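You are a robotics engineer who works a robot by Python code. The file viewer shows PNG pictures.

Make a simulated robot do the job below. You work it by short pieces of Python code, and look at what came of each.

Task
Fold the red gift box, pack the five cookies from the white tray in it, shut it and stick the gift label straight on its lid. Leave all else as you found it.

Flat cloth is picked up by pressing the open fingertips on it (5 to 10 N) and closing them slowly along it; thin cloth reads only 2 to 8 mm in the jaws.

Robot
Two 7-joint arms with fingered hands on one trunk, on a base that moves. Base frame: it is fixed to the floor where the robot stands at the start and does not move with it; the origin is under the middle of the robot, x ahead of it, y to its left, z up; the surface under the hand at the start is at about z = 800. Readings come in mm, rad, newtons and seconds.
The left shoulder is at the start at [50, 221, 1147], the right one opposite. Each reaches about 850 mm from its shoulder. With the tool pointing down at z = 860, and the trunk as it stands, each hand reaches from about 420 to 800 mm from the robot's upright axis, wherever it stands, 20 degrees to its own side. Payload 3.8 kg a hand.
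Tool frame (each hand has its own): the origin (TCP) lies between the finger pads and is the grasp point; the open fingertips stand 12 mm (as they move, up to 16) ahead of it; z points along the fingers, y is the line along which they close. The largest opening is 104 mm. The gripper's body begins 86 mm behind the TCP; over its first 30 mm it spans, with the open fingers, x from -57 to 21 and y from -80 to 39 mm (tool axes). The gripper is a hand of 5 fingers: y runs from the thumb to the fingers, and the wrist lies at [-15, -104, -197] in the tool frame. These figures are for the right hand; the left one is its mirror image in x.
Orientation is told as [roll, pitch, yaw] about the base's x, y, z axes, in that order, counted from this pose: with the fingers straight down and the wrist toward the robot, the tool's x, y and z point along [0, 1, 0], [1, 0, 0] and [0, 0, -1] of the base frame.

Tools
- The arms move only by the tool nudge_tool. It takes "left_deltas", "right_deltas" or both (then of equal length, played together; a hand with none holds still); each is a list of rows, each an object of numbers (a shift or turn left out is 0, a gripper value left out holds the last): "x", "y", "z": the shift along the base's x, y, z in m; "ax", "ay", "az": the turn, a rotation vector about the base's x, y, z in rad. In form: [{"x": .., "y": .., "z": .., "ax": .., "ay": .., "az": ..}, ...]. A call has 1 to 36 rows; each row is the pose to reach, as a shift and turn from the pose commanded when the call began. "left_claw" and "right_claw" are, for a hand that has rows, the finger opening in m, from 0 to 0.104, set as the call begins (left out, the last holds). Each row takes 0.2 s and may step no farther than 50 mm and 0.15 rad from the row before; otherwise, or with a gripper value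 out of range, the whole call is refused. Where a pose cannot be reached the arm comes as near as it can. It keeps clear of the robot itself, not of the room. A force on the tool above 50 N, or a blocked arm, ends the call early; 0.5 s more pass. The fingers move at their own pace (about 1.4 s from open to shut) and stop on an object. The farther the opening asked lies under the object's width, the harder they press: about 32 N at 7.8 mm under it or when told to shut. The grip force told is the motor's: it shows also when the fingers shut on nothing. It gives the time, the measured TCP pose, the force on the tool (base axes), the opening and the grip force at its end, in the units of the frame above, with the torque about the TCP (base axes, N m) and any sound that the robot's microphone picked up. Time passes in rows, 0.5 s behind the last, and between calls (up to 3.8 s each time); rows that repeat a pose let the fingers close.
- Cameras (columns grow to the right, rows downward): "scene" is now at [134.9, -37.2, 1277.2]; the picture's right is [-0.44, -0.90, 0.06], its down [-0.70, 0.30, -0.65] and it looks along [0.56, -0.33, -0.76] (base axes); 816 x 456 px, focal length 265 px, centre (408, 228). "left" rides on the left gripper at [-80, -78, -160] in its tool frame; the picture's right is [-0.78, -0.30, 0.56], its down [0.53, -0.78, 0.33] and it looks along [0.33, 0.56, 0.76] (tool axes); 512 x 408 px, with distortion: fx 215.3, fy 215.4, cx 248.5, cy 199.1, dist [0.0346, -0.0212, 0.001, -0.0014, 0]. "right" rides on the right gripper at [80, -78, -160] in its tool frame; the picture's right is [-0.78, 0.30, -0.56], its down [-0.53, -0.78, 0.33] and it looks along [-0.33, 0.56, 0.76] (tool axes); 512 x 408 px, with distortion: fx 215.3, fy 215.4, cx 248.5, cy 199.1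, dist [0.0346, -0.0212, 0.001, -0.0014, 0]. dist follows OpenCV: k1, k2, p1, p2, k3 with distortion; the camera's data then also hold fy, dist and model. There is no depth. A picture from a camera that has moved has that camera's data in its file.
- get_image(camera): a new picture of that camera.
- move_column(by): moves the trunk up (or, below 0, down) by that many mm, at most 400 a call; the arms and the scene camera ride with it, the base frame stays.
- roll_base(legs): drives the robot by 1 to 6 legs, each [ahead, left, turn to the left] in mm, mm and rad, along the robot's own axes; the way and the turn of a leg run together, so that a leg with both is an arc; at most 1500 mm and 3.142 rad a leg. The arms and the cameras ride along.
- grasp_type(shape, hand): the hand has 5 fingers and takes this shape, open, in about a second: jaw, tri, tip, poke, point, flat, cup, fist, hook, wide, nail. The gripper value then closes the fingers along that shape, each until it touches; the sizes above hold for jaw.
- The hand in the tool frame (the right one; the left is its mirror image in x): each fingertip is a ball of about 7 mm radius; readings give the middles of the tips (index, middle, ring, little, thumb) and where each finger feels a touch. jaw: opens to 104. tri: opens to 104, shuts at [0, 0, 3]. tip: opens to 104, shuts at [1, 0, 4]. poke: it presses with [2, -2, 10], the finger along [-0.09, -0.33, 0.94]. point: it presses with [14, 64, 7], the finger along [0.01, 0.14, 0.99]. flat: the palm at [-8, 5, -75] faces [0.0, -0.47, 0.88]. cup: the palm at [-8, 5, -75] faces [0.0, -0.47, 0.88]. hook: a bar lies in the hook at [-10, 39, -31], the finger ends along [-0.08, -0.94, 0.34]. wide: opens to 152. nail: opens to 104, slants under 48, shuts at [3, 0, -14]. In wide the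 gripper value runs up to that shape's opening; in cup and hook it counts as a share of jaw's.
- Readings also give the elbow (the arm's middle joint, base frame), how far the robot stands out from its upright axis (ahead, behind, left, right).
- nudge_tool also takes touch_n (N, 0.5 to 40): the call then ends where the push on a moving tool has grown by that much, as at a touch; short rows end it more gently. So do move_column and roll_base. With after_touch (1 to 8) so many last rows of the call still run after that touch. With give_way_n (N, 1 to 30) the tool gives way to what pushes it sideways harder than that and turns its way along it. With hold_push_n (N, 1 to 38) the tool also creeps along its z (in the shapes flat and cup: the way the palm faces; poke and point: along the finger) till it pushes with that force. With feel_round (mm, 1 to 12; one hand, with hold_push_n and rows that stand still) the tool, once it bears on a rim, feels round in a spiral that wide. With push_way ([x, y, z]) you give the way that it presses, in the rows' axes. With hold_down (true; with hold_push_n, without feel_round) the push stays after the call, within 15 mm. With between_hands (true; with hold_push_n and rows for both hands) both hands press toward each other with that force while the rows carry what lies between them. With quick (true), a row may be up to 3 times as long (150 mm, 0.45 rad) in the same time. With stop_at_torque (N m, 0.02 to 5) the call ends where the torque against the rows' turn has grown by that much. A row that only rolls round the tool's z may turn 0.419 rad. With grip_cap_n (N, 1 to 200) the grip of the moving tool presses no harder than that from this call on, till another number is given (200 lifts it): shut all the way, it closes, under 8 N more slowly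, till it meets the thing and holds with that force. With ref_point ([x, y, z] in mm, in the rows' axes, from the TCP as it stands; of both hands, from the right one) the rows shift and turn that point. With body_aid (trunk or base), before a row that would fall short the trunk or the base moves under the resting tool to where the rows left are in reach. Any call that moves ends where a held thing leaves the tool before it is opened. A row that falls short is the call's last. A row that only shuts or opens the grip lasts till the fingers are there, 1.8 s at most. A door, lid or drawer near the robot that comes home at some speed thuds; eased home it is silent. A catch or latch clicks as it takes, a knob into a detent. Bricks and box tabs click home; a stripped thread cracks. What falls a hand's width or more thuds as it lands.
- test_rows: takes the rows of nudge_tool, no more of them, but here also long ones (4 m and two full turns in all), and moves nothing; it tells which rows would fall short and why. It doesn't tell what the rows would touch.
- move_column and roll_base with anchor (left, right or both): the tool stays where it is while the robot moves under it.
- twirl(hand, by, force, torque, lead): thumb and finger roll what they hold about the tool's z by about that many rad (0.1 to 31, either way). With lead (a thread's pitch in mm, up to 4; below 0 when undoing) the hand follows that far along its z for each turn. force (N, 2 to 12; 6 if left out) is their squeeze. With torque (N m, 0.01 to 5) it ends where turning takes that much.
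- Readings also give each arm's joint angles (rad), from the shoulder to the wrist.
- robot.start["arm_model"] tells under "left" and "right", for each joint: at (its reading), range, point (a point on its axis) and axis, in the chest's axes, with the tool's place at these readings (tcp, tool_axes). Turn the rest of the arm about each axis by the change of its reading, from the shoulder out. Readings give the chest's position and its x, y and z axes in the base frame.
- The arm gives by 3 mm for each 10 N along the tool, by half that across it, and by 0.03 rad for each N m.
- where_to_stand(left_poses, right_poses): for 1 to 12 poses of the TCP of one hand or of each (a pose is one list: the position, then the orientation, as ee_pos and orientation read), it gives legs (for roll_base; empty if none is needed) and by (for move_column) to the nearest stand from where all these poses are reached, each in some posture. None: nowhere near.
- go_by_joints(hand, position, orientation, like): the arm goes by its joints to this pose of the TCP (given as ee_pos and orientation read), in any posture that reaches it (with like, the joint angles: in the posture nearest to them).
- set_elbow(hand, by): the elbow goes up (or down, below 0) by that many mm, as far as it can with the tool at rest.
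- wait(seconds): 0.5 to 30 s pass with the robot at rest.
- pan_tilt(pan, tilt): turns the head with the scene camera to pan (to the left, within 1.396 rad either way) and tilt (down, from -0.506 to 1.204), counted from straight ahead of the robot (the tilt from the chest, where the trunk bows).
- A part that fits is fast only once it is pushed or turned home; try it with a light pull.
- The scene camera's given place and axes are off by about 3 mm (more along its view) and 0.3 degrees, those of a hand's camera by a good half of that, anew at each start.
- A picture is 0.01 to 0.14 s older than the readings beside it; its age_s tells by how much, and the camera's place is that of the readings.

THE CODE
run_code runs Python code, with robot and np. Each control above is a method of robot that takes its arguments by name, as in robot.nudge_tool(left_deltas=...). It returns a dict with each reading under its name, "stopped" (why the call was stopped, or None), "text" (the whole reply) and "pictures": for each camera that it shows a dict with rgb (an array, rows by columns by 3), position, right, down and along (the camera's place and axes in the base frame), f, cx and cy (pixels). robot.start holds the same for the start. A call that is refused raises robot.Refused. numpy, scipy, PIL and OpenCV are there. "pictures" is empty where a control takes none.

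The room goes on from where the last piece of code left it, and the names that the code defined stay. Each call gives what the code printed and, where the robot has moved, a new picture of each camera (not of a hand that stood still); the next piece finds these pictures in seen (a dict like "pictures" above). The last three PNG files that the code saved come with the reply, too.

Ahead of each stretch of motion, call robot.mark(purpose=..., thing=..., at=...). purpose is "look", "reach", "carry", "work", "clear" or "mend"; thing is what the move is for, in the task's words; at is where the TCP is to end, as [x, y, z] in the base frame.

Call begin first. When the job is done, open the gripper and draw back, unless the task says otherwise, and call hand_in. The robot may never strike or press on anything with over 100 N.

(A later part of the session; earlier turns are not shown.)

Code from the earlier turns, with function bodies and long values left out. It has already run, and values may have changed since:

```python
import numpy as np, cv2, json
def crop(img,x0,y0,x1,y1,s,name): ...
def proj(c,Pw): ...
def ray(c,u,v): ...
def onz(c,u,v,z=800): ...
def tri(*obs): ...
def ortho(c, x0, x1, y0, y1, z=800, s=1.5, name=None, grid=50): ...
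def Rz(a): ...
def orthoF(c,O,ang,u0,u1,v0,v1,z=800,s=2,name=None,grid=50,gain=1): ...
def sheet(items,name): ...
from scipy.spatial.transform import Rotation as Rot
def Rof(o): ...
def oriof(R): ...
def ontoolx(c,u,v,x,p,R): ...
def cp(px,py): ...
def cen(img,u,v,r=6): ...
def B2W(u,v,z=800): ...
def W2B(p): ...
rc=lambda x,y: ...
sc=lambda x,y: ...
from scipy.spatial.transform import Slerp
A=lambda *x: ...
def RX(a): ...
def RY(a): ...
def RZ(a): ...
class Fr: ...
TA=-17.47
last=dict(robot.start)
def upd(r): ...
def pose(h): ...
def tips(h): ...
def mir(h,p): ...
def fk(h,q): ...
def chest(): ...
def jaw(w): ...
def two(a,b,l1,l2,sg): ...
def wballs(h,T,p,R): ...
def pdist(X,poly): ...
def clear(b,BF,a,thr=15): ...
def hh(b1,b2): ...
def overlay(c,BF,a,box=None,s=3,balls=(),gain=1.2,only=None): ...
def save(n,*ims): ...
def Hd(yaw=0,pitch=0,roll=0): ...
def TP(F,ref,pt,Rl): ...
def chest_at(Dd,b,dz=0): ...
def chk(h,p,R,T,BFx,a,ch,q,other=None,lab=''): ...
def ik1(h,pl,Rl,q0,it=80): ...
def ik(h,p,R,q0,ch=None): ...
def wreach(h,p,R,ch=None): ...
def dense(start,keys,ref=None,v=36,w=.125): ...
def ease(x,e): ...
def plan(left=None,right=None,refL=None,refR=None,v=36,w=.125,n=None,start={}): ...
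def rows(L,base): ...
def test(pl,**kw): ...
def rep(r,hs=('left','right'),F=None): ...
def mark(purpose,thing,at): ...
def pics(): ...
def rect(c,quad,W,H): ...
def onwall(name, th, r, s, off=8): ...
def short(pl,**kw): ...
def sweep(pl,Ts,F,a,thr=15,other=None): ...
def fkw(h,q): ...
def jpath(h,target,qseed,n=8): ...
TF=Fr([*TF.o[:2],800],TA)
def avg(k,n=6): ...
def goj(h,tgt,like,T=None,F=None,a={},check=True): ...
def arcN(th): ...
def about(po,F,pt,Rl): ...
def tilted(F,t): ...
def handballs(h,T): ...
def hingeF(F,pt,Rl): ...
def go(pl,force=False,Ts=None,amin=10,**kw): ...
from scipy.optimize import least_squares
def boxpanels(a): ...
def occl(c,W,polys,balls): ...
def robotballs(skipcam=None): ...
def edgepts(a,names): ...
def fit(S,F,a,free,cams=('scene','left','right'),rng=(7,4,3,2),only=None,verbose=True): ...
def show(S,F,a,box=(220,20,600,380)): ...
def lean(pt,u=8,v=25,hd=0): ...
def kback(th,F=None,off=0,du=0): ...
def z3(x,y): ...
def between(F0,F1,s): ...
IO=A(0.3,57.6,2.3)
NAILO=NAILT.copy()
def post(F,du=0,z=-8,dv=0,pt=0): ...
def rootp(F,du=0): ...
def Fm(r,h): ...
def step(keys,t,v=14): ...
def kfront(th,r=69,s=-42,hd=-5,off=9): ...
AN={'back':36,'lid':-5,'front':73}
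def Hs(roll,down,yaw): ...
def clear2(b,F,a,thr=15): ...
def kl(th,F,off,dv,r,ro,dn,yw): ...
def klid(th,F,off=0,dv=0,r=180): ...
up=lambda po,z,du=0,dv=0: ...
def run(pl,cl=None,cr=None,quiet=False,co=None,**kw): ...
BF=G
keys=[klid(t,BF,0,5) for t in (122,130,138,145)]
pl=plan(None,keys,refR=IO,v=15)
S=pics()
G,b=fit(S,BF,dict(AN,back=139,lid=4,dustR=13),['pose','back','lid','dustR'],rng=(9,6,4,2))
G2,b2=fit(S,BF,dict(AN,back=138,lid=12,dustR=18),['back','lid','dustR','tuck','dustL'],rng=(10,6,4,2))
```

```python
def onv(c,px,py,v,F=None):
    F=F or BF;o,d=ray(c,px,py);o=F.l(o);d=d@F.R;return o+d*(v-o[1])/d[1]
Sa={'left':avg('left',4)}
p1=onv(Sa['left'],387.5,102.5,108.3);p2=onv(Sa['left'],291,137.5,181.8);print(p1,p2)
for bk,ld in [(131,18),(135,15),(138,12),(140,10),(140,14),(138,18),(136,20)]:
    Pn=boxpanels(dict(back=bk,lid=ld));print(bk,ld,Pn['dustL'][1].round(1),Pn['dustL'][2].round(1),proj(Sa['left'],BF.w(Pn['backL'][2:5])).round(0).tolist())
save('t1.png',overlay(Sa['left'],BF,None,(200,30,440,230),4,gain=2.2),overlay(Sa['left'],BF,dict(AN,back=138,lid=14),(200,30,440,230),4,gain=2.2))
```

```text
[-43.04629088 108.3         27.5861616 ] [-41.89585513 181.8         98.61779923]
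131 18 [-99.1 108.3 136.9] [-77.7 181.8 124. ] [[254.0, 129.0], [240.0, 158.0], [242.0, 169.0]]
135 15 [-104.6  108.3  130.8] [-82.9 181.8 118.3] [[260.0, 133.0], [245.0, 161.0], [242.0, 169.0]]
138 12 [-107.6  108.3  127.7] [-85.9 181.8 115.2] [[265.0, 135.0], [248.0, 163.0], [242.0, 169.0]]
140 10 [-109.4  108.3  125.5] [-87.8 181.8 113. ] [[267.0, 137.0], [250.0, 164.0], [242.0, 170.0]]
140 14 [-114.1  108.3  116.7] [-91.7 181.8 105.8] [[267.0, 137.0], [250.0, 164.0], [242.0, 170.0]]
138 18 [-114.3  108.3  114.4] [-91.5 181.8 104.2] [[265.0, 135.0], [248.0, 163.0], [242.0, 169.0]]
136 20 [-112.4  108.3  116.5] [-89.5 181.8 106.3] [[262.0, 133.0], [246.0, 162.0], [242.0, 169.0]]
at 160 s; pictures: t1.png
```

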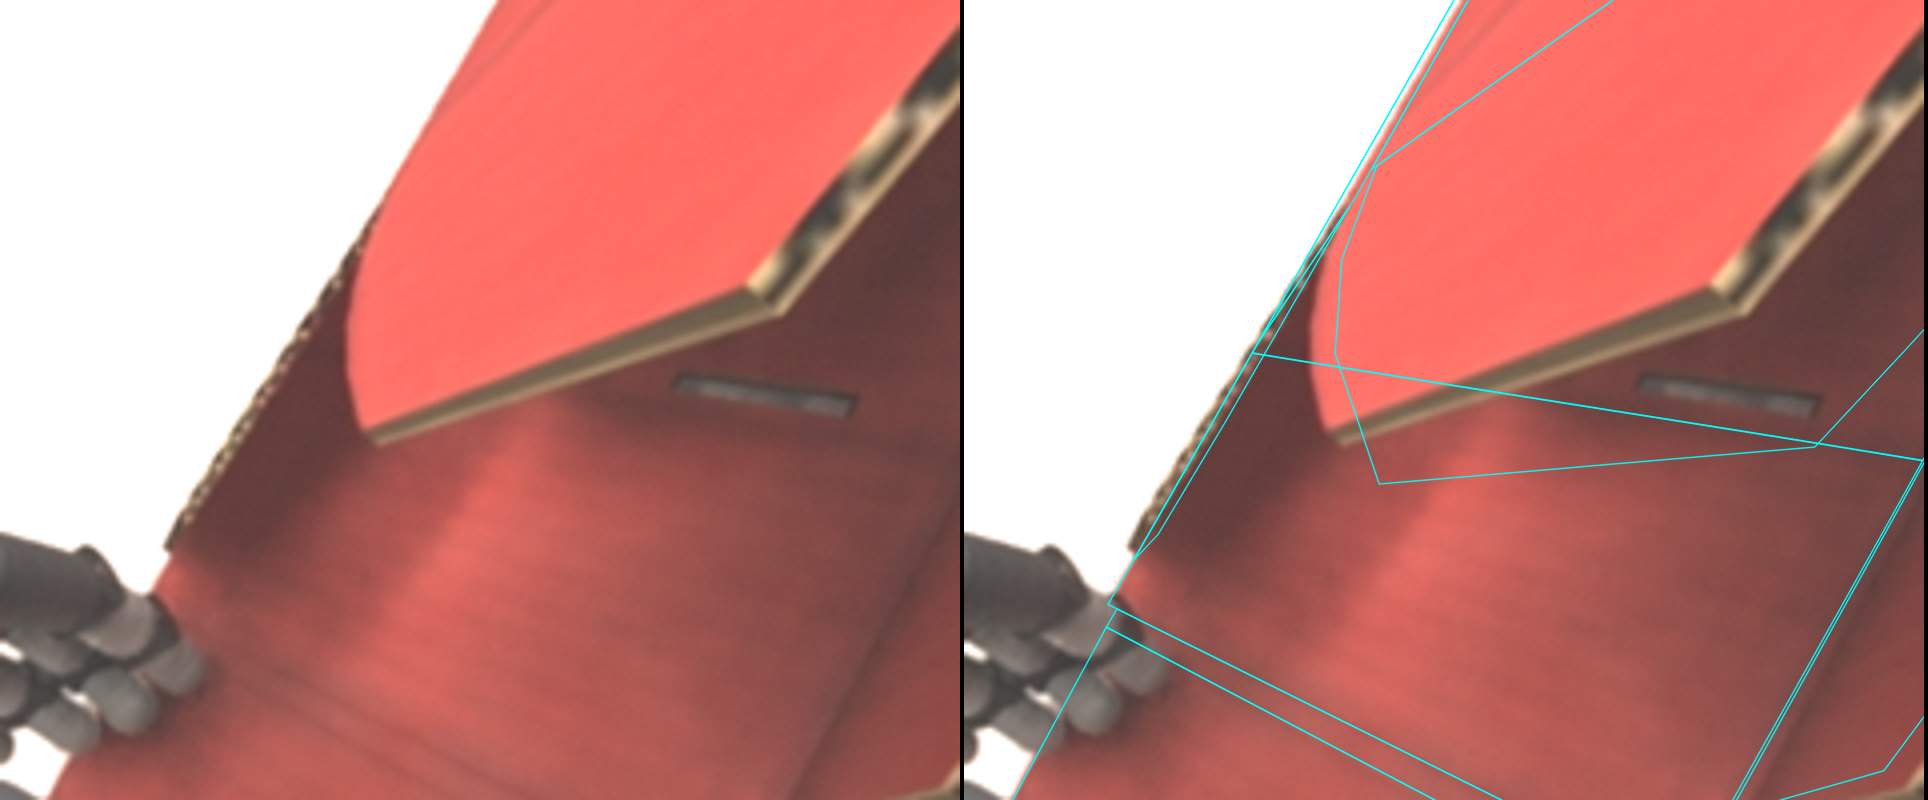

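```python
keys=[klid(t,BF,np.interp(t,[45,120],[6,0]),3) for t in (135,125,115,105,95,85,75,65,56,50)]
pl=plan(None,keys,refR=IO,v=24)
mark('work','red gift box: fold the back wall',pl['right'][-1][0])
r=go(pl,Ts={'right':NAILO},amin=8,co={'right':BF.R@A(-2,0,0)})
print(last['left_ft_force'],last['left_moment'],tips('right')[0])
S=pics();G,b=fit(S,BF,dict(AN,back=59,lid=0,dustR=3),['pose','back','lid','dustR'],rng=(14,9,6,4,2));show(S,G,b,(180,0,620,380))
```

```text
stopped: None t 163.9
  right B [ 152.8 -146.4  149.2] F [ 1.4 -4.5  1.5] M [-0.1   0.   -0.09] w 104.1 g 0.1 q [ 0.6  0.6 -0.3  1.6  1.1 -0.8  1.2]
  > left_still pressing with: 32
  > left_touch: [-, [8.7, 47.2, 11.5], -, -, [-3.7, -52.6, 10.0]]
  > right_touch: [[5.9, 44.6, -23.6], [-11.3, 35.0, -22.6], -, -, -]
  > right joints allow a turn about the tool's z of: [1.92, -1.745]
  > stops so far: 1
  off right [ 0.8 -4.5  3.3] 0.7
[0.3, 1.8, 33.0] [0.05, -0.11, -0.01] [ 0.6 60.2  1.5]
fit: table [59.3 24.1  0.5] yaw 2.37 {'back': '49.9±0.4', 'lid': '0.7±0.6', 'dustR': '7.4±1.3'} {'scene': 831, 'left': 176, 'right': 142} med 0.3
at 164 s; pictures: scene, right, t1.png, t2.png
```

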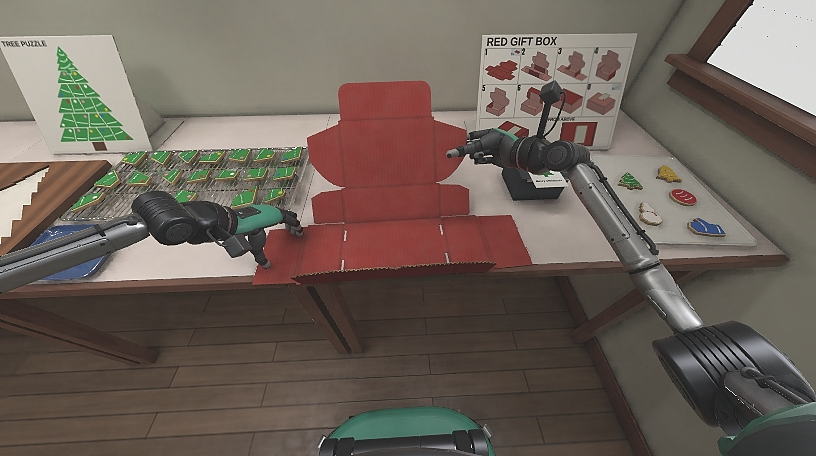

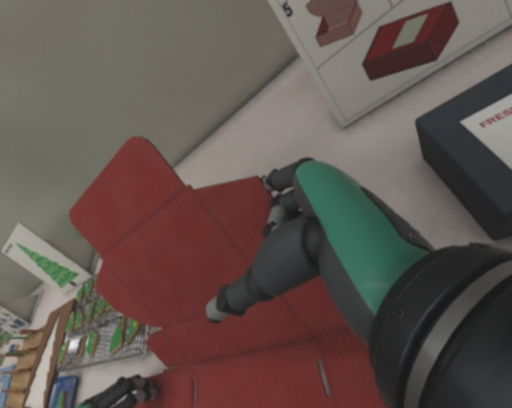

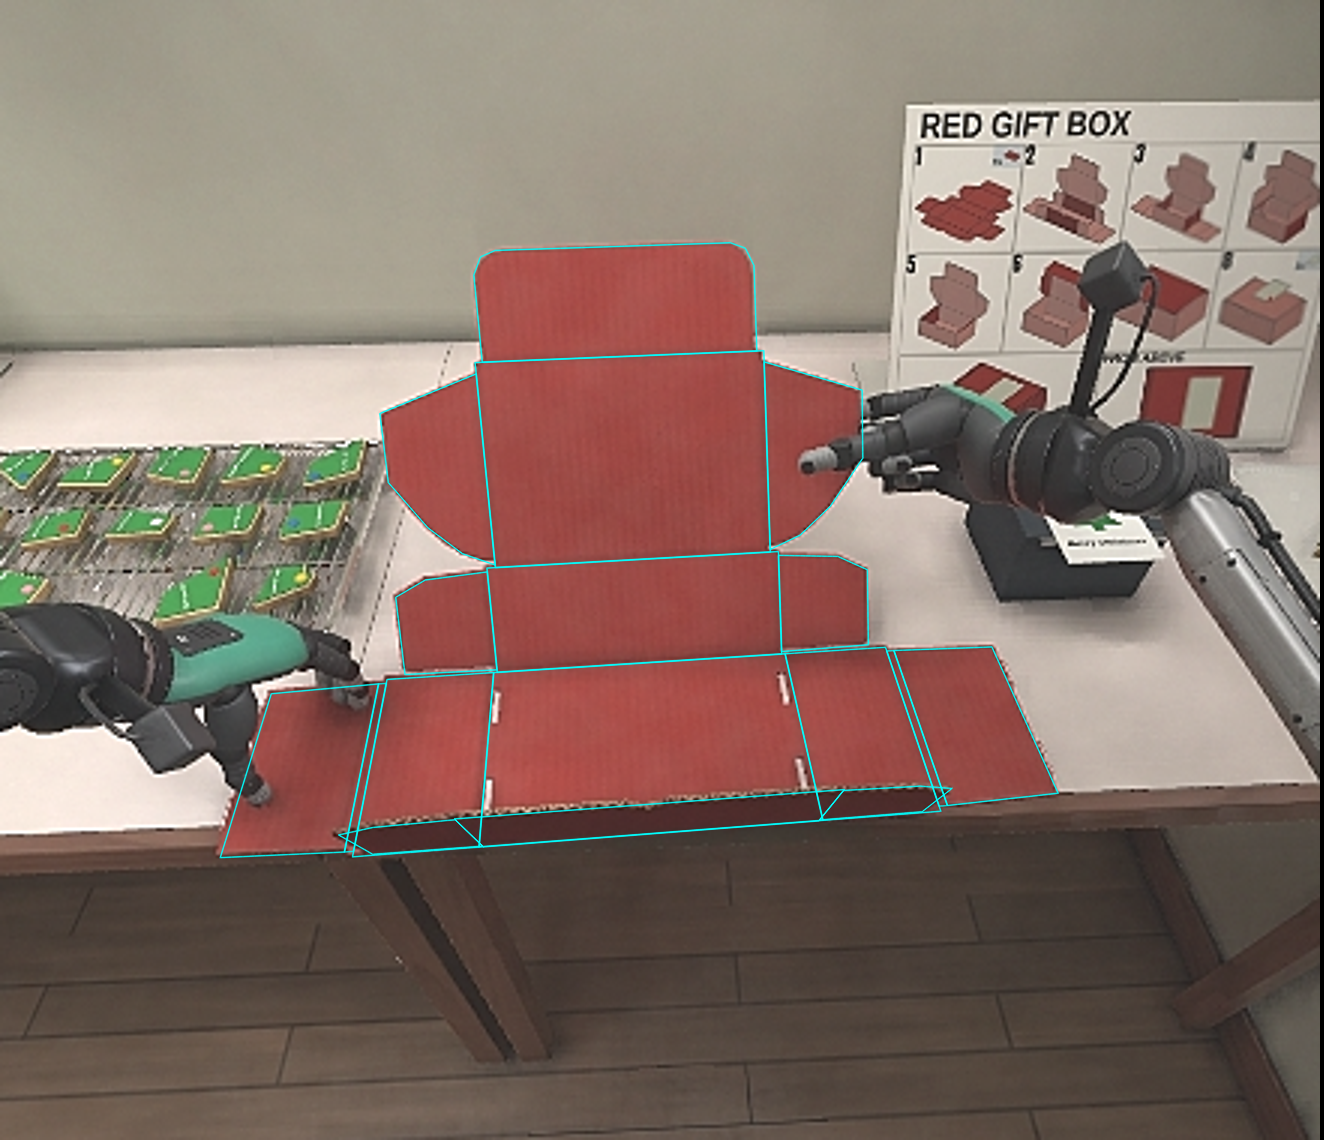

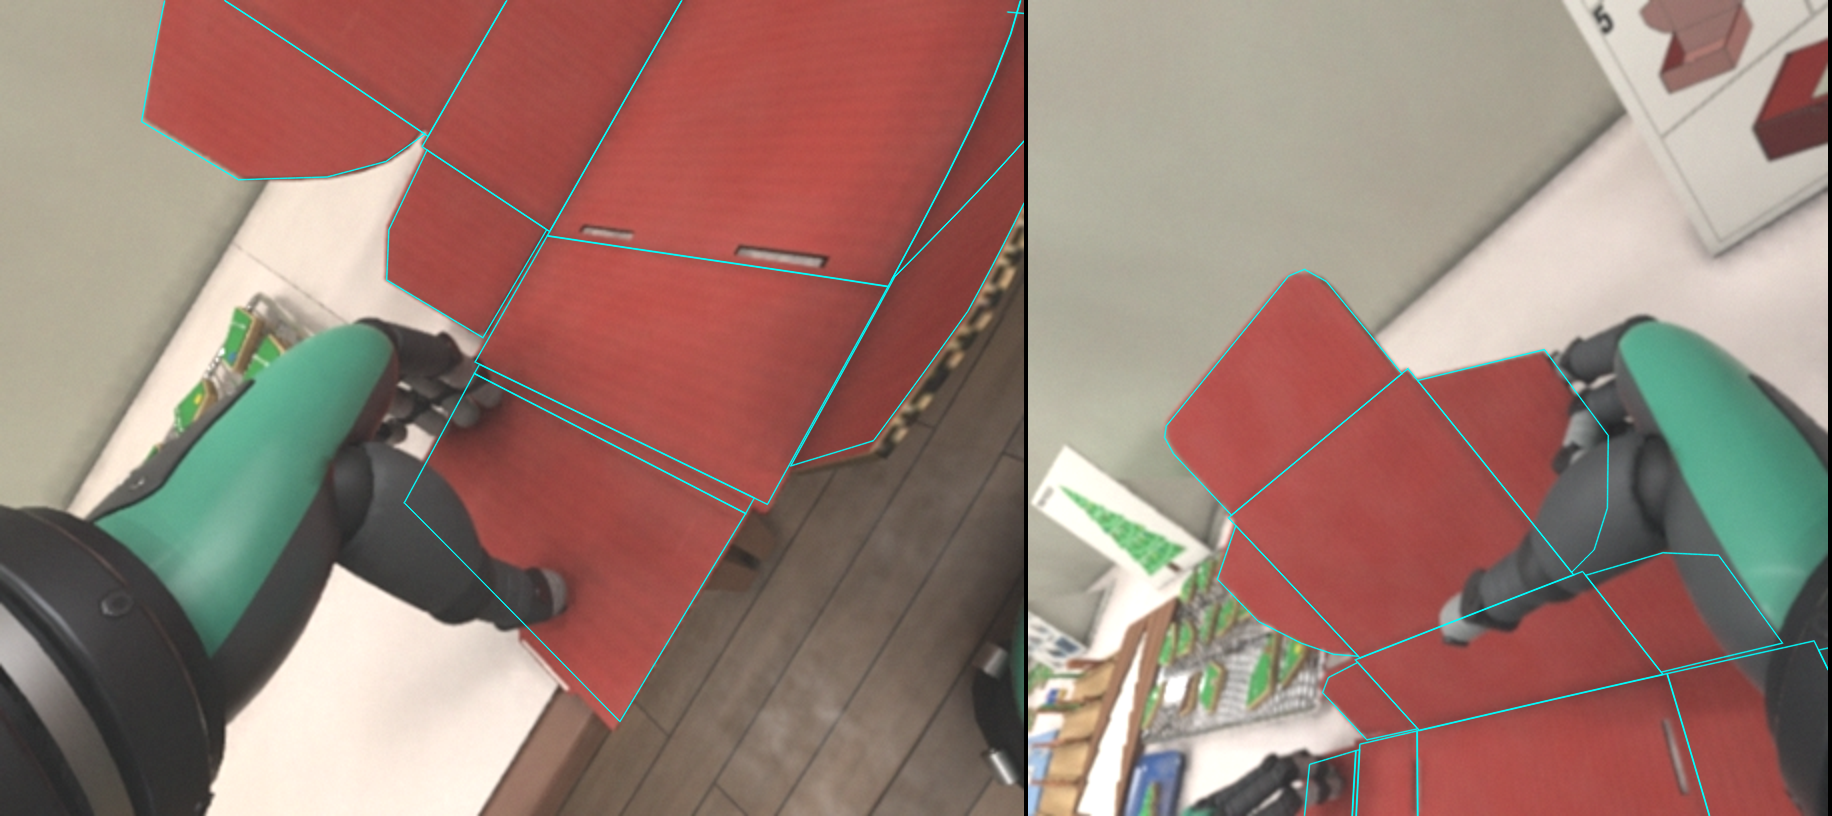

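```python
BF=Fr(TF.w([59.4,24.8,.5]),TA+2.3);AN.update(back=52,lid=0,dustR=5)
TO=A(0.5,-59.8,1.6)
def earpt(name,w,e,r,d,off=8.5):
    sg=1 if name[0]=='b' else -1;sv=1 if name[-1]=='L' else -1
    R=RY(-sg*w);o=A(sg*77.6,0,1)+R@A(0,sv*114.8,0);return o+R@RX(sv*e)@A(sg*r,sv*d,-off)
def mins(c,skip=()):
    c={k:v for k,v in c.items() if not any(k.startswith(s) for s in skip)}
    k=min(c,key=c.get) if c else None
    return (c[k],k) if k else (99,None)
ST=[(52,0,20),(66,10,8.5),(80,20,8.5),(76,40,8.5),(68,60,8.5),(58,80,8.5),(50,98,8.5),(44,113,8.5)]
best={}
for ro in (-15,0,15):
  for dn in (25,35,45,55):
    for yw in (-10,5,20):
        m=[]
        for w,e,off in ST:
            po=TP(BF,TO,earpt('backR',w,e,42,54,off),Hs(ro,dn,yw))
            m.append(mins(clear2(wballs('right',NAILO,*po),BF,dict(AN,back=w,backR=e),40),('backR:t2',)))
        best[(ro,dn,yw)]=m
for k in sorted(best,key=lambda k:-min(x[0] for x in best[k]))[:8]: print(k,best[k])
```

```text
(15, 45, 20) [(3, 'disp:palm'), (1, 'disp:palm'), (2, 'disp:palm'), (13, 'disp:palm'), (28, 'backR:t1'), (9, 'dustR:i2'), (-6, 'dustR:i2'), (-5, 'dustR:i2')]
(15, 55, 20) [(8, 'backR:t1'), (12, 'disp:palm'), (15, 'disp:palm'), (20, 'backR:t1'), (22, 'dustR:i1'), (3, 'dustR:i1'), (-6, 'dustR:i2'), (-5, 'dustR:i2')]
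(-15, 45, 20) [(-7, 'table:i2'), (2, 'disp:palm'), (2, 'disp:palm'), (9, 'disp:palm'), (20, 'table:i2'), (27, 'dustR:palm'), (11, 'dustR:i1'), (-4, 'dustR:i1')]
(0, 45, 20) [(3, 'disp:palm'), (2, 'disp:palm'), (2, 'disp:palm'), (9, 'disp:palm'), (23, 'disp:palm'), (20, 'dustR:i1'), (0, 'dustR:i1'), (-7, 'dustR:i1')]
(0, 55, 20) [(10, 'backR:t1'), (8, 'disp:palm'), (9, 'disp:palm'), (17, 'disp:palm'), (25, 'dustR:palm'), (10, 'dustR:i1'), (-7, 'dustR:i1'), (-7, 'dustR:i2')]
(15, 25, 20) [(-3, 'disp:palm'), (-3, 'disp:palm'), (-2, 'disp:palm'), (5, 'disp:palm'), (19, 'disp:palm'), (18, 'dustR:i2'), (-5, 'dustR:i2'), (-7, 'dustR:i2')]
(15, 35, 20) [(0, 'disp:palm'), (-2, 'disp:palm'), (-2, 'disp:palm'), (8, 'disp:palm'), (22, 'disp:palm'), (14, 'dustR:i2'), (-7, 'dustR:i2'), (-5, 'dustR:i2')]
(0, 45, 5) [(5, 'disp:wrist'), (13, 'disp:palm'), (14, 'disp:palm'), (22, 'disp:palm'), (22, 'dustR:palm'), (0, 'dustR:i1'), (-8, 'dustR:i1'), (-8, 'dustR:i1')]
at 164 s; pictures: none, as the robot has not moved
```

```python
best={}
for ro in (-15,0,15):
  for dn in (25,35,45,55):
    for yw in (-10,5,20):
        m=[]
        for w,e,off in ST:
            po=TP(BF,IO,earpt('backR',w,e,44,54,off),Hs(ro,dn,yw))
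            m.append(mins(clear2(wballs('right',NAILO,*po),BF,dict(AN,back=w,backR=e),40),('backR:i2',)))
        best[(ro,dn,yw)]=m
for k in sorted(best,key=lambda k:-min(x[0] for x in best[k]))[:6]: print(k,best[k])
SF=[(73,0,20),(82,10,8.5),(90,20,8.5),(89,40,8.5),(83,60,8.5),(76,80,8.5),(71,98,8.5),(66,113,8.5)]
best={}
for ro in (-15,0,15):
  for dn in (15,25,35,45):
    for yw in (-25,-10,5):
        m=[];rr=[]
        for w,e,off in SF:
            po=TP(BF,IO,earpt('frontR',w,e,44,54,off),Hs(ro,dn,yw));rr.append(wreach('right',*po))
            m.append(mins(clear2(wballs('right',NAILO,*po),BF,dict(AN,front=w,frontR=e,backR=58),40),('frontR:i2',)))
        best[(ro,dn,yw)]=(m,round(min(rr)))
for k in sorted(best,key=lambda k:-min(min(x[0] for x in best[k][0]),(best[k][1]-270)/2))[:6]: print(k,best[k])
```

```text
(-15, 35, -10) [(5, 'backR:i1'), (6, 'backR:i1'), (13, 'backR:i1'), (18, 'backR:i1'), (23, 'backR:i1'), (26, 'backR:i1'), (30, 'backR:i1'), (31, 'backR:i1')]
(-15, 25, 20) [(2, 'backR:i1'), (6, 'backR:i1'), (5, 'backR:i1'), (11, 'backR:i1'), (17, 'backR:i1'), (24, 'backR:i1'), (31, 'backR:i1'), (35, 'backR:i1')]
(-15, 45, -10) [(2, 'backR:i1'), (4, 'backR:i1'), (11, 'backR:i1'), (16, 'backR:i1'), (19, 'backR:i1'), (22, 'backR:i1'), (25, 'backR:i1'), (28, 'backR:i1')]
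(-15, 25, 5) [(1, 'inR:l1'), (6, 'backR:i1'), (10, 'backR:i1'), (16, 'backR:i1'), (22, 'backR:i1'), (28, 'backR:i1'), (33, 'backR:i1'), (36, 'backR:i1')]
(-15, 35, 5) [(1, 'backR:i1'), (3, 'backR:i1'), (8, 'backR:i1'), (13, 'backR:i1'), (18, 'backR:i1'), (24, 'backR:i1'), (29, 'backR:i1'), (33, 'backR:i1')]
(-15, 55, -10) [(1, 'backR:i1'), (4, 'backR:i1'), (10, 'backR:i1'), (13, 'backR:i1'), (14, 'backR:i1'), (17, 'backR:i1'), (21, 'backR:i1'), (24, 'backR:i1')]
(15, 45, -10) ([(14, 'frontR:i1'), (12, 'frontR:i1'), (18, 'frontR:i1'), (22, 'frontR:i1'), (23, 'frontR:i1'), (23, 'frontR:i1'), (23, 'frontR:i1'), (20, 'front:m2')], 315)
(-15, 15, -10) ([(12, 'frontR:i1'), (11, 'frontR:i1'), (15, 'frontR:i1'), (12, 'inR:l1'), (13, 'inR:l1'), (19, 'sideR:l1'), (23, 'sideR:l1'), (26, 'sideR:l1')], 380)
(-15, 15, 5) ([(17, 'frontR:i1'), (14, 'frontR:i1'), (19, 'frontR:i1'), (24, 'inR:l1'), (20, 'sideR:l1'), (25, 'sideR:l1'), (24, 'front:m2'), (11, 'front:m2')], 323)
(15, 35, -10) ([(14, 'frontR:i1'), (11, 'frontR:i1'), (17, 'frontR:i1'), (16, 'inR:l2'), (18, 'inR:l2'), (22, 'sideR:l2'), (26, 'sideR:l2'), (22, 'front:m2')], 346)
(-15, 25, 5) ([(12, 'frontR:i1'), (10, 'frontR:i1'), (16, 'frontR:i1'), (22, 'frontR:i1'), (27, 'frontR:i1'), (30, 'frontR:i1'), (24, 'frontR:m2'), (13, 'front:m2')], 302)
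(0, 25, -10) ([(11, 'frontR:i1'), (10, 'frontR:i1'), (14, 'frontR:i1'), (11, 'inR:l1'), (16, 'inR:l1'), (22, 'sideR:l1'), (26, 'sideR:l1'), (25, 'front:m2')], 364)
at 164 s; pictures: none, as the robot has not moved
```

```python
RB=Hs(-15,35,-10)
def kear(name,w,e,off=8.5,d=54,r=45,Rl=None,F=None):
    h='left' if name[-1]=='L' else 'right'
    return TP(F or BF,mir(h,IO),earpt(name,w,e,r,d,off),Rl)
p0=klid(50,BF,6,-32);p2=kear('backR',52,0,24,96,56,RB)
sl=Slerp([0,1],Rot.from_matrix([p0[1],p2[1]]));Rm=sl(.55).as_matrix()
p1=(BF.w([160,-206,85])-Rm@IO,Rm)
keysA=[p0,p1,p2,kear('backR',52,0,22,72,53,RB),kear('backR',52,0,16,56,50,RB)]
keysB=[kear('backR',w,e,8.5,54,r,RB) for w,e,r in [(62,8,48),(76,18,46),(76,38,45),(69,58,45),(60,78,45),(52,97,45),(46,114,45)]]
plA=plan(None,keysA,refR=IO,v=24);print(sweep(plA,{'right':NAILO},BF,AN,22))
pl=plan(None,keysA+keysB,refR=IO,v=19);print(short(pl),[round(wreach('right',*p)) for p in pl['right'][::3]])
print(sweep(pl,{'right':NAILO},BF,dict(front=73,back=52),22))
```

```text
{'r:dustR': (12, 'm1', 0), 'hands': (341, 'l2', 't2', 0), 'r:disp': (-13, 'palm', 7), 'r:label': (-14, 'palm', 6), 'r:table': (16, 'l1', 8), 'r:backR': (3, 'i2', 9), 'r:inR': (20, 'l2', 9)}
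N=20 every row is in reach [477, 494, 520, 550, 512, 460, 450]
{'r:dustR': (6, 'i2', 0), 'hands': (276, 'l2', 'i2', 19), 'r:disp': (-13, 'palm', 9), 'r:label': (-14, 'palm', 7), 'r:table': (16, 'l1', 10), 'r:backR': (-6, 'i2', 12), 'r:inR': (20, 'l2', 11)}
at 164 s; pictures: scene
```

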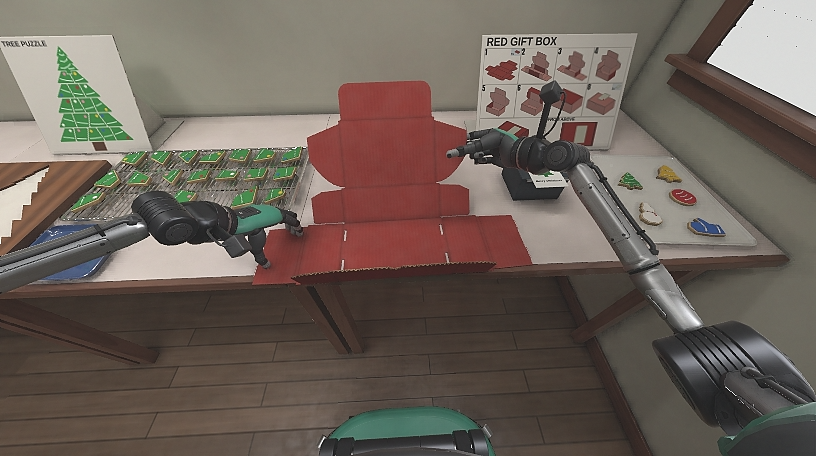

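```python
best={}
for ro in (-30,-20,-10,0):
  for dn in (35,45,55,65):
    for yw in (-10,5,20,35):
        m=[]
        for off,d,r in [(5,86,56),(20,84,52),(22,70,50),(17,58,48)]:
            c_=clear2(wballs('right',NAILO,*kear('backR',52,0,off,d,r,Hs(ro,dn,yw))),BF,AN,40)
            m.append((min([v for k,v in c_.items() if k[:4] in('disp','labe')]+[40]),mins(c_,('disp','label'))))
        best[(ro,dn,yw)]=m
for k in sorted(best,key=lambda k:-min(min(x[0]/3.,x[1][0]) for x in best[k]))[:10]: print(k,best[k])
```

```text
(-30, 65, -10) [(15, (6, 'backR:i2')), (9, (15, 'backR:i2')), (22, (11, 'backR:i2')), (34, (4, 'backR:i2'))]
(-30, 55, 5) [(12, (6, 'backR:i2')), (6, (15, 'backR:i2')), (19, (10, 'backR:i2')), (31, (2, 'backR:i2'))]
(-30, 65, 5) [(27, (6, 'backR:i2')), (20, (15, 'backR:i2')), (31, (9, 'backR:i2')), (40, (2, 'backR:i2'))]
(-30, 35, 5) [(7, (6, 'backR:i2')), (4, (15, 'backR:i2')), (12, (13, 'backR:i2')), (25, (3, 'backR:i2'))]
(-20, 65, -10) [(15, (6, 'backR:i2')), (10, (15, 'backR:i2')), (22, (8, 'backR:i2')), (34, (1, 'backR:i2'))]
(-30, 65, 20) [(40, (6, 'backR:i2')), (36, (15, 'backR:i2')), (40, (7, 'backR:i2')), (40, (0, 'backR:i2'))]
(-20, 35, 5) [(8, (6, 'backR:i2')), (8, (15, 'backR:i2')), (16, (12, 'backR:i2')), (28, (0, 'backR:i2'))]
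(-30, 45, 5) [(5, (6, 'backR:i2')), (-1, (15, 'backR:i2')), (12, (11, 'backR:i2')), (25, (2, 'backR:i2'))]
(-30, 55, 20) [(35, (6, 'backR:i2')), (25, (15, 'backR:i2')), (36, (7, 'backR:i2')), (40, (-1, 'backR:i2'))]
(-20, 45, 5) [(12, (6, 'backR:i2')), (4, (15, 'backR:i2')), (15, (9, 'backR:i2')), (28, (-1, 'backR:i2'))]
at 164 s; pictures: none, as the robot has not moved
```

```python
RA=Hs(-30,60,14)
p0=klid(50,BF,6,-32);p2=kear('backR',52,0,8,88,62,RA)
sl=Slerp([0,1],Rot.from_matrix([p0[1],p2[1]]));Rm=sl(.6).as_matrix()
p1=(BF.w([150,-204,92])-Rm@IO,Rm)
keysA=[p0,p1,p2,kear('backR',52,0,20,82,53,RA),kear('backR',52,0,21,68,50,RA),kear('backR',52,0,17,57,48,RA)]
STB=[(62,8,47,Hs(-28,56,10)),(76,18,46,Hs(-24,50,4)),(76,38,45,Hs(-20,44,0)),(69,58,45,Hs(-15,40,-3)),(60,78,45,Hs(-12,38,-5)),(52,97,45,Hs(-10,36,-6)),(46,114,45,Hs(-10,35,-7))]
keysB=[kear('backR',w,e,8.5,54,r,Rl) for w,e,r,Rl in STB]
for (w,e,r,Rl),po in zip(STB,keysB): print(w,e,clear2(wballs('right',NAILO,*po),BF,dict(AN,back=w,backR=e),16))
plA=plan(None,keysA,refR=IO,v=24);sw=sweep(plA,{'right':NAILO},BF,AN,30);print(sw)
pl=plan(None,keysA+keysB,refR=IO,v=19);print(short(pl))
mark('work','red gift box: fold the right back ear in',pl['right'][-1][0])
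r=go(pl,Ts={'right':NAILO},amin=16,co={'right':BF.R@A(-1,3,-2)})
print(last['left_ft_force'],last['left_moment'],tips('right')[0])
S=pics();G,b=fit(S,BF,dict(AN,back=48,backR=110),['pose','back','backR','lid'],rng=(12,8,5,3,2));show(S,G,b,(180,0,620,380))
```

```text
62 8 {'backR:i1': 6, 'backR:i2': -3, 'backR:m1': 13, 'backR:m2': 14}
76 18 {'backR:i1': 10, 'backR:i2': 0, 'backR:m1': 10, 'backR:m2': 11}
76 38 {'backR:i1': 14, 'backR:i2': 0, 'backR:m1': 15, 'backR:m2': 16}
69 58 {'backR:i2': 0}
60 78 {'backR:i2': 0}
52 97 {'backR:i2': 0}
46 114 {'backR:i2': 0}
{'r:dustR': (12, 'm1', 0), 'hands': (317, 'l2', 't2', 11), 'r:backR': (1, 'i2', 11), 'r:disp': (25, 'palm', 9), 'r:table': (21, 'i2', 10)}
N=21 every row is in reach
stopped: None t 169.3
  right B [  15.7 -110.4   78.8] F [-0.5 -1.2  0.2] M [-0.   -0.02 -0.01] w 100.9 g 0.1 q [ 0.5  0.8 -0.4  1.8  1.5 -1.   0.6]
  > left_still pressing with: 32
  > left_touch: [-, [9.0, 50.2, 10.8], -, -, [-4.3, -54.9, 9.7]]
  > right_touch: [[4.6, 62.9, 7.7], -, -, -, -]
  > right joints allow a turn about the tool's z of: [2.618, -1.92]
  > stops so far: 1
  off right [ 0.7 -0.7 -2.2] 0.6
[-5.0, 4.0, 32.9] [0.0, -0.14, 0.05] [ 0.3 55.1  3.2]
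fit: table [59.5 25.5  0.5] yaw 2.09 {'back': '54.5±0.5', 'backR': '98.7±0.5', 'lid': '-2.8±0.7'} {'scene': 794, 'left': 157, 'right': 364} med 0.27
at 169 s; pictures: scene, right, t1.png, t2.png
```

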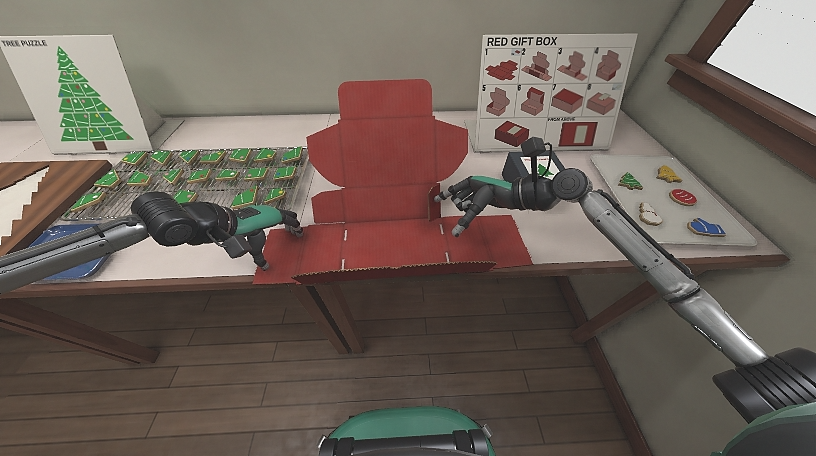

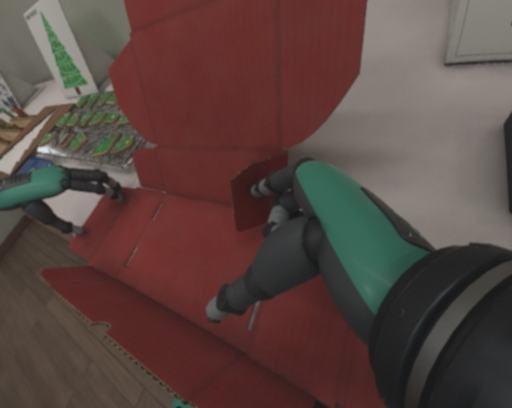

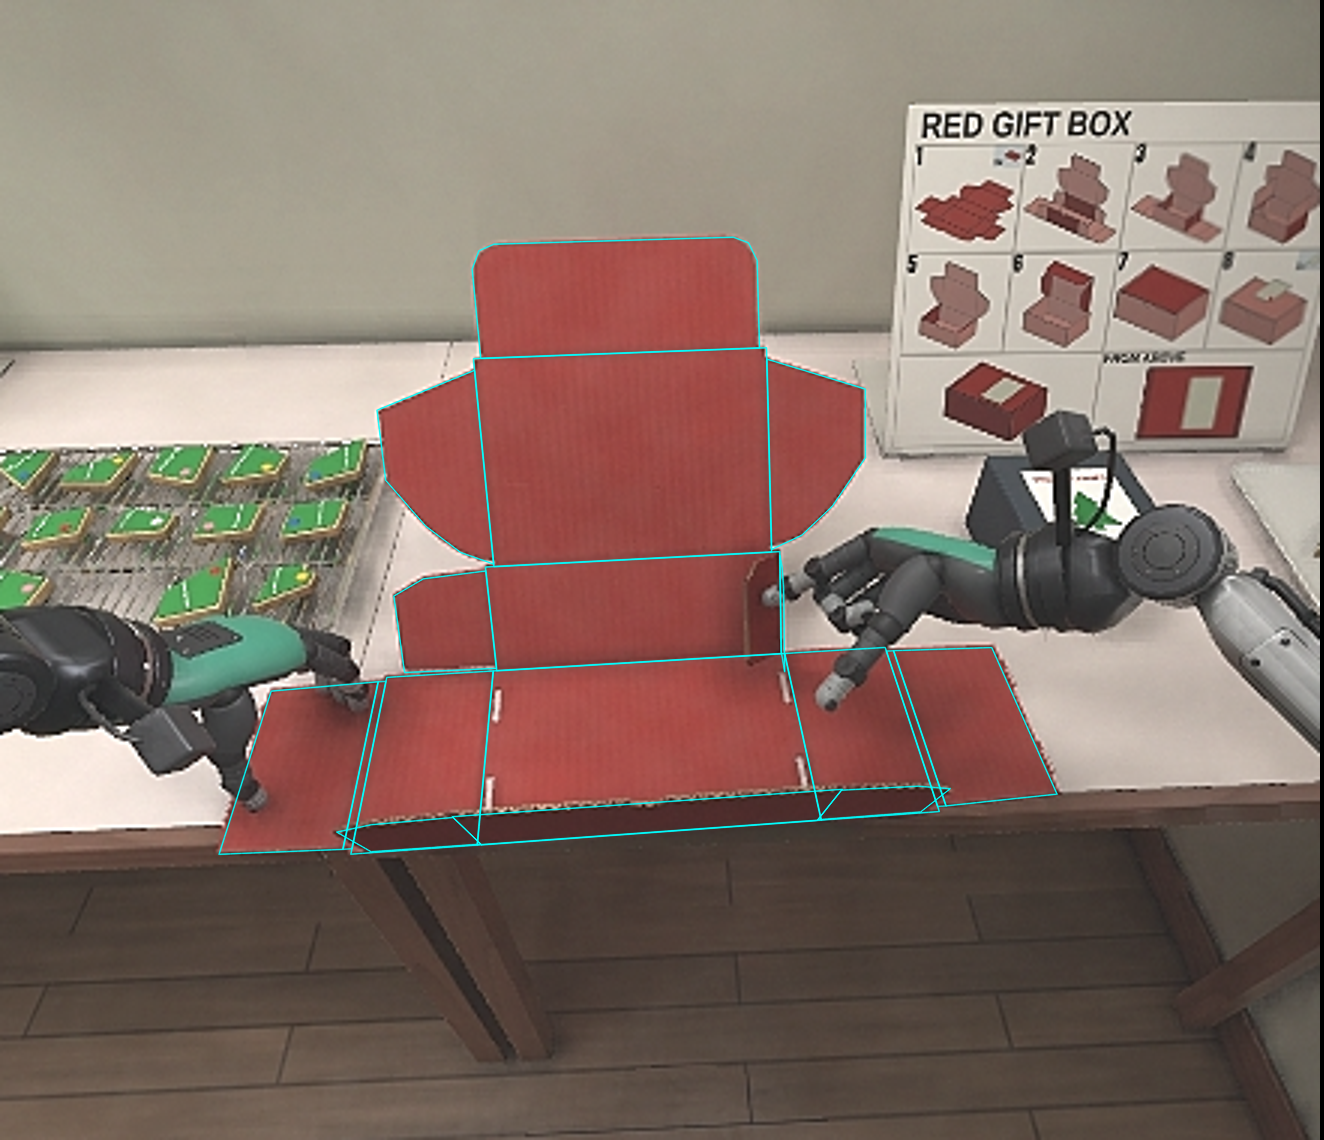

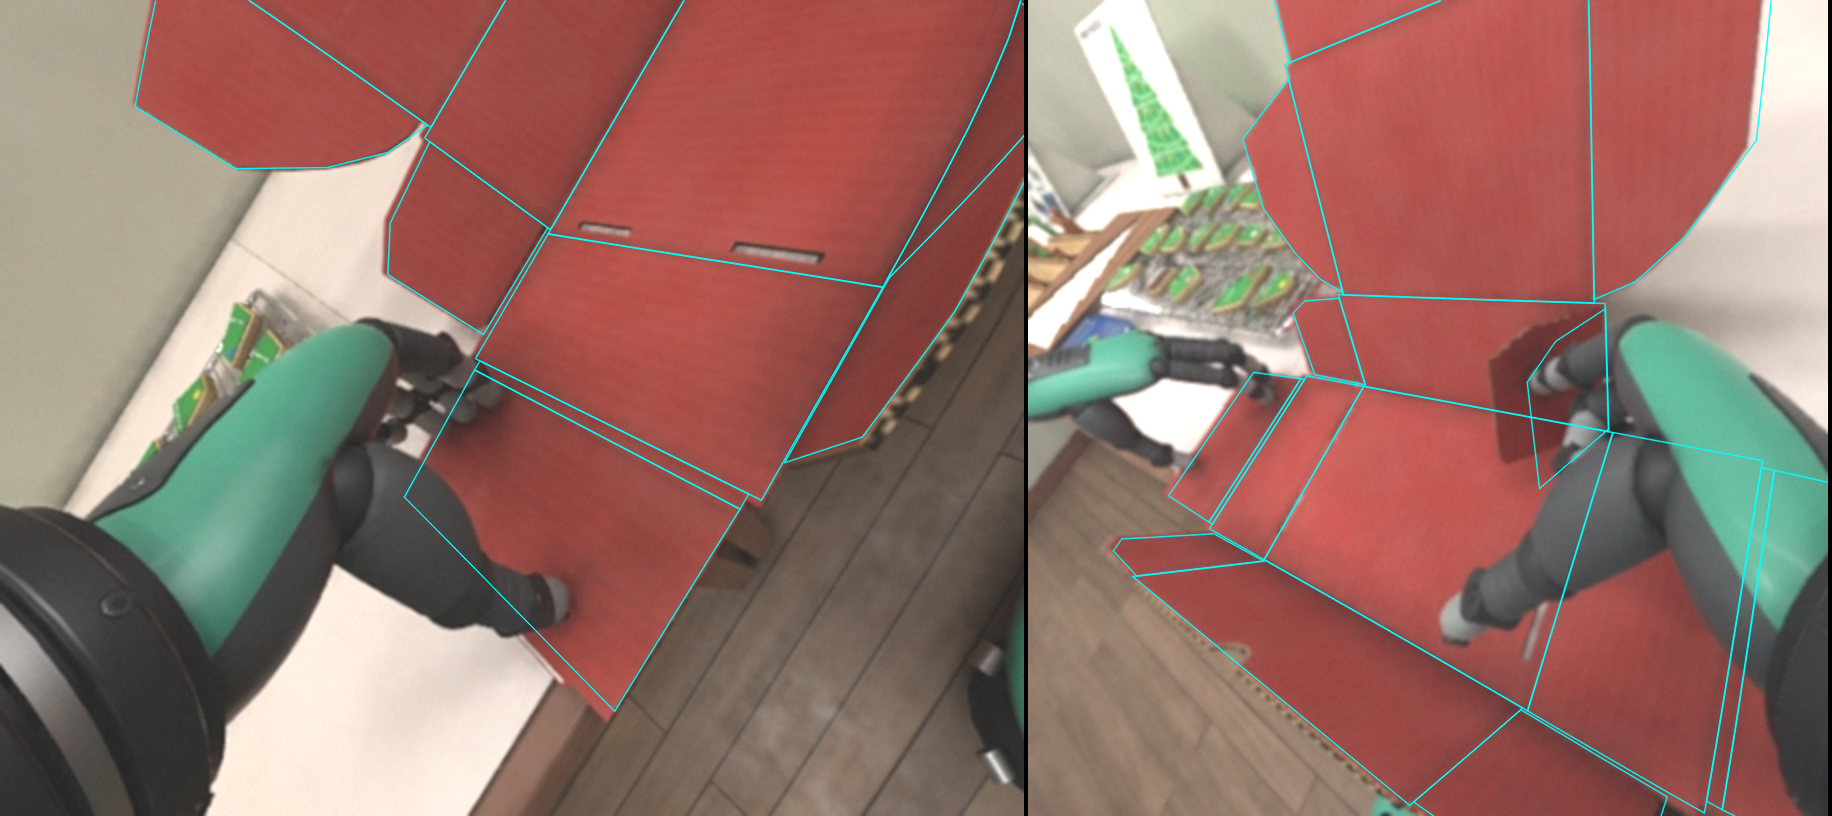

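```python
def angpx(c,obs,keys,a,F=None):
    F=F or BF
    def res(x):
        Pn=boxpanels(dict(a,**dict(zip(keys,x))));return np.concatenate([proj(c,F.w(Pn[n][i]))-A(px,py) for n,i,px,py in obs])
    s=least_squares(res,[a.get(k,0) for k in keys]);print(dict(zip(keys,s.x.round(1))),s.fun.round(1));return dict(a,**dict(zip(keys,s.x)))
BF=G
b=angpx(S['right'],[('backR',3,(1492-1028)/2-.5,360/2-.5),('backR',4,(1503-1028)/2-.5,462/2-.5)],['back','backR'],b)
pR,RR=pose('right');print(BF.l(pR+RR@tips('right')[0]).round(1),earpt('backR',54,120,45,54).round(1),earpt('backR',50,133,45,54).round(1))
RF=Hs(-5,30,-8)
rel=[kear('backR',50,132,8.5,54,45,Hs(-10,35,-7)),kear('backR',53,110,10,54,45,Hs(-10,35,-7)),kear('backR',55,85,12,56,45,Hs(-9,34,-7)),kear('backR',55,62,16,64,45,Hs(-8,33,-7))]
via=[TP(BF,IO,[0,-192,62],Hs(-7,32,-7)),TP(BF,IO,[-75,-210,55],RF)]
pre=[kear('frontR',73,0,16,88,48,RF),kear('frontR',73,0,19,70,46,RF),kear('frontR',73,0,15,56,45,RF)]
STF=[(80,8),(88,18),(88,38),(84,58),(78,78),(73,97),(69,115),(66,131)]
fold=[kear('frontR',w,e,8.5,54,45,Hs(-5,30,np.interp(e,[40,130],[-8,-20]))) for w,e in STF]
for (w,e),po in zip(STF,fold): print(w,e,round(wreach('right',*po)),clear2(wballs('right',NAILO,*po),BF,dict(AN,front=w,frontR=e,backR=68),16))
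pl=plan(None,rel[1:]+via+pre,refR=IO,v=24);print(sweep(pl,{'right':NAILO},BF,dict(AN,back=55,backR=0),18),short(pl))
```

```text
{'back': np.float64(52.2), 'backR': np.float64(123.7)} [-0.2  0.2  0.6 -0.5]
[  69.  -101.1   67.4] [ 62.8 -95.2  67.4] [ 71.8 -84.2  64.6]
80 8 350 {'frontR:i1': 7, 'frontR:i2': -2}
88 18 360 {'frontR:i1': 12, 'frontR:i2': 0}
88 38 369 {'frontR:i2': 0}
84 58 380 {'frontR:i2': 0}
78 78 384 {'frontR:i2': 0}
73 97 384 {'frontR:i2': 0}
69 115 382 {'frontR:i2': 0}
66 131 379 {'frontR:i2': 0}
{'hands': (280, 'l2', 'i2', 0), 'r:frontR': (1, 'i2', 12)} N=13 every row is in reach
at 170 s; pictures: scene
```

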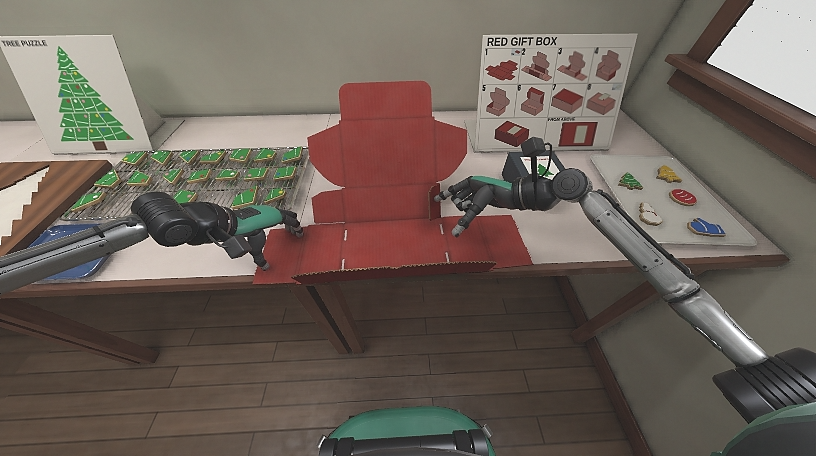

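```python
pre[-1]=kear('frontR',73,0,17,56,45,RF)
fold=[kear('frontR',w,e,8.5,54,45,Hs(-5,30,np.interp(e,[40,130],[-8,-20]))) for w,e in STF[:-2]+[(70,110),(68,121)]]
plA=plan(None,rel[1:]+via+pre[:1],refR=IO,v=27)['right'];plB=plan(None,pre[1:]+fold,refR=IO,v=18,start={'right':plA[-1]})['right']
pl={'right':plA+plB};print(short(pl))
mark('work','red gift box: fold the right front ear in',pl['right'][-1][0])
r=go(pl,Ts={'right':NAILO},amin=16)
S=pics();G,b=fit(S,BF,dict(AN,back=54,backR=64,front=70,frontR=122),['pose','back','backR','lid','front','frontR'],rng=(9,6,4,2));show(S,G,b,(180,0,620,380))
```

```text
N=22 every row is in reach
stopped: None t 175.3
  right B [-100.7 -113.4   67.5] F [ 0.5 -0.9 -0.8] M [-0.02 -0.01 -0.07] w 96.3 g 0.1 q [ 0.   0.8 -0.2  2.   1.7 -0.9  0.2]
  > left_still pressing with: 32
  > left_touch: [-, [9.1, 48.3, 11.6], -, -, [-2.8, -53.0, 11.2]]
  > right_touch: [[3.3, 56.5, 7.9], -, -, -, -]
  > right joints allow a turn about the tool's z of: [2.967, -2.967]
  > stops so far: 1
fit: table [60.2 24.3  0.5] yaw 2.5 {'back': '51.6±0.6', 'backR': '62.3±0.8', 'lid': '-2.1±0.9', 'front': '72.3±0.2', 'frontR': '126.1±0.7'} {'scene': 783, 'left': 163, 'right': 299} med 0.29
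at 175 s; pictures: scene, right, t1.png, t2.png
```

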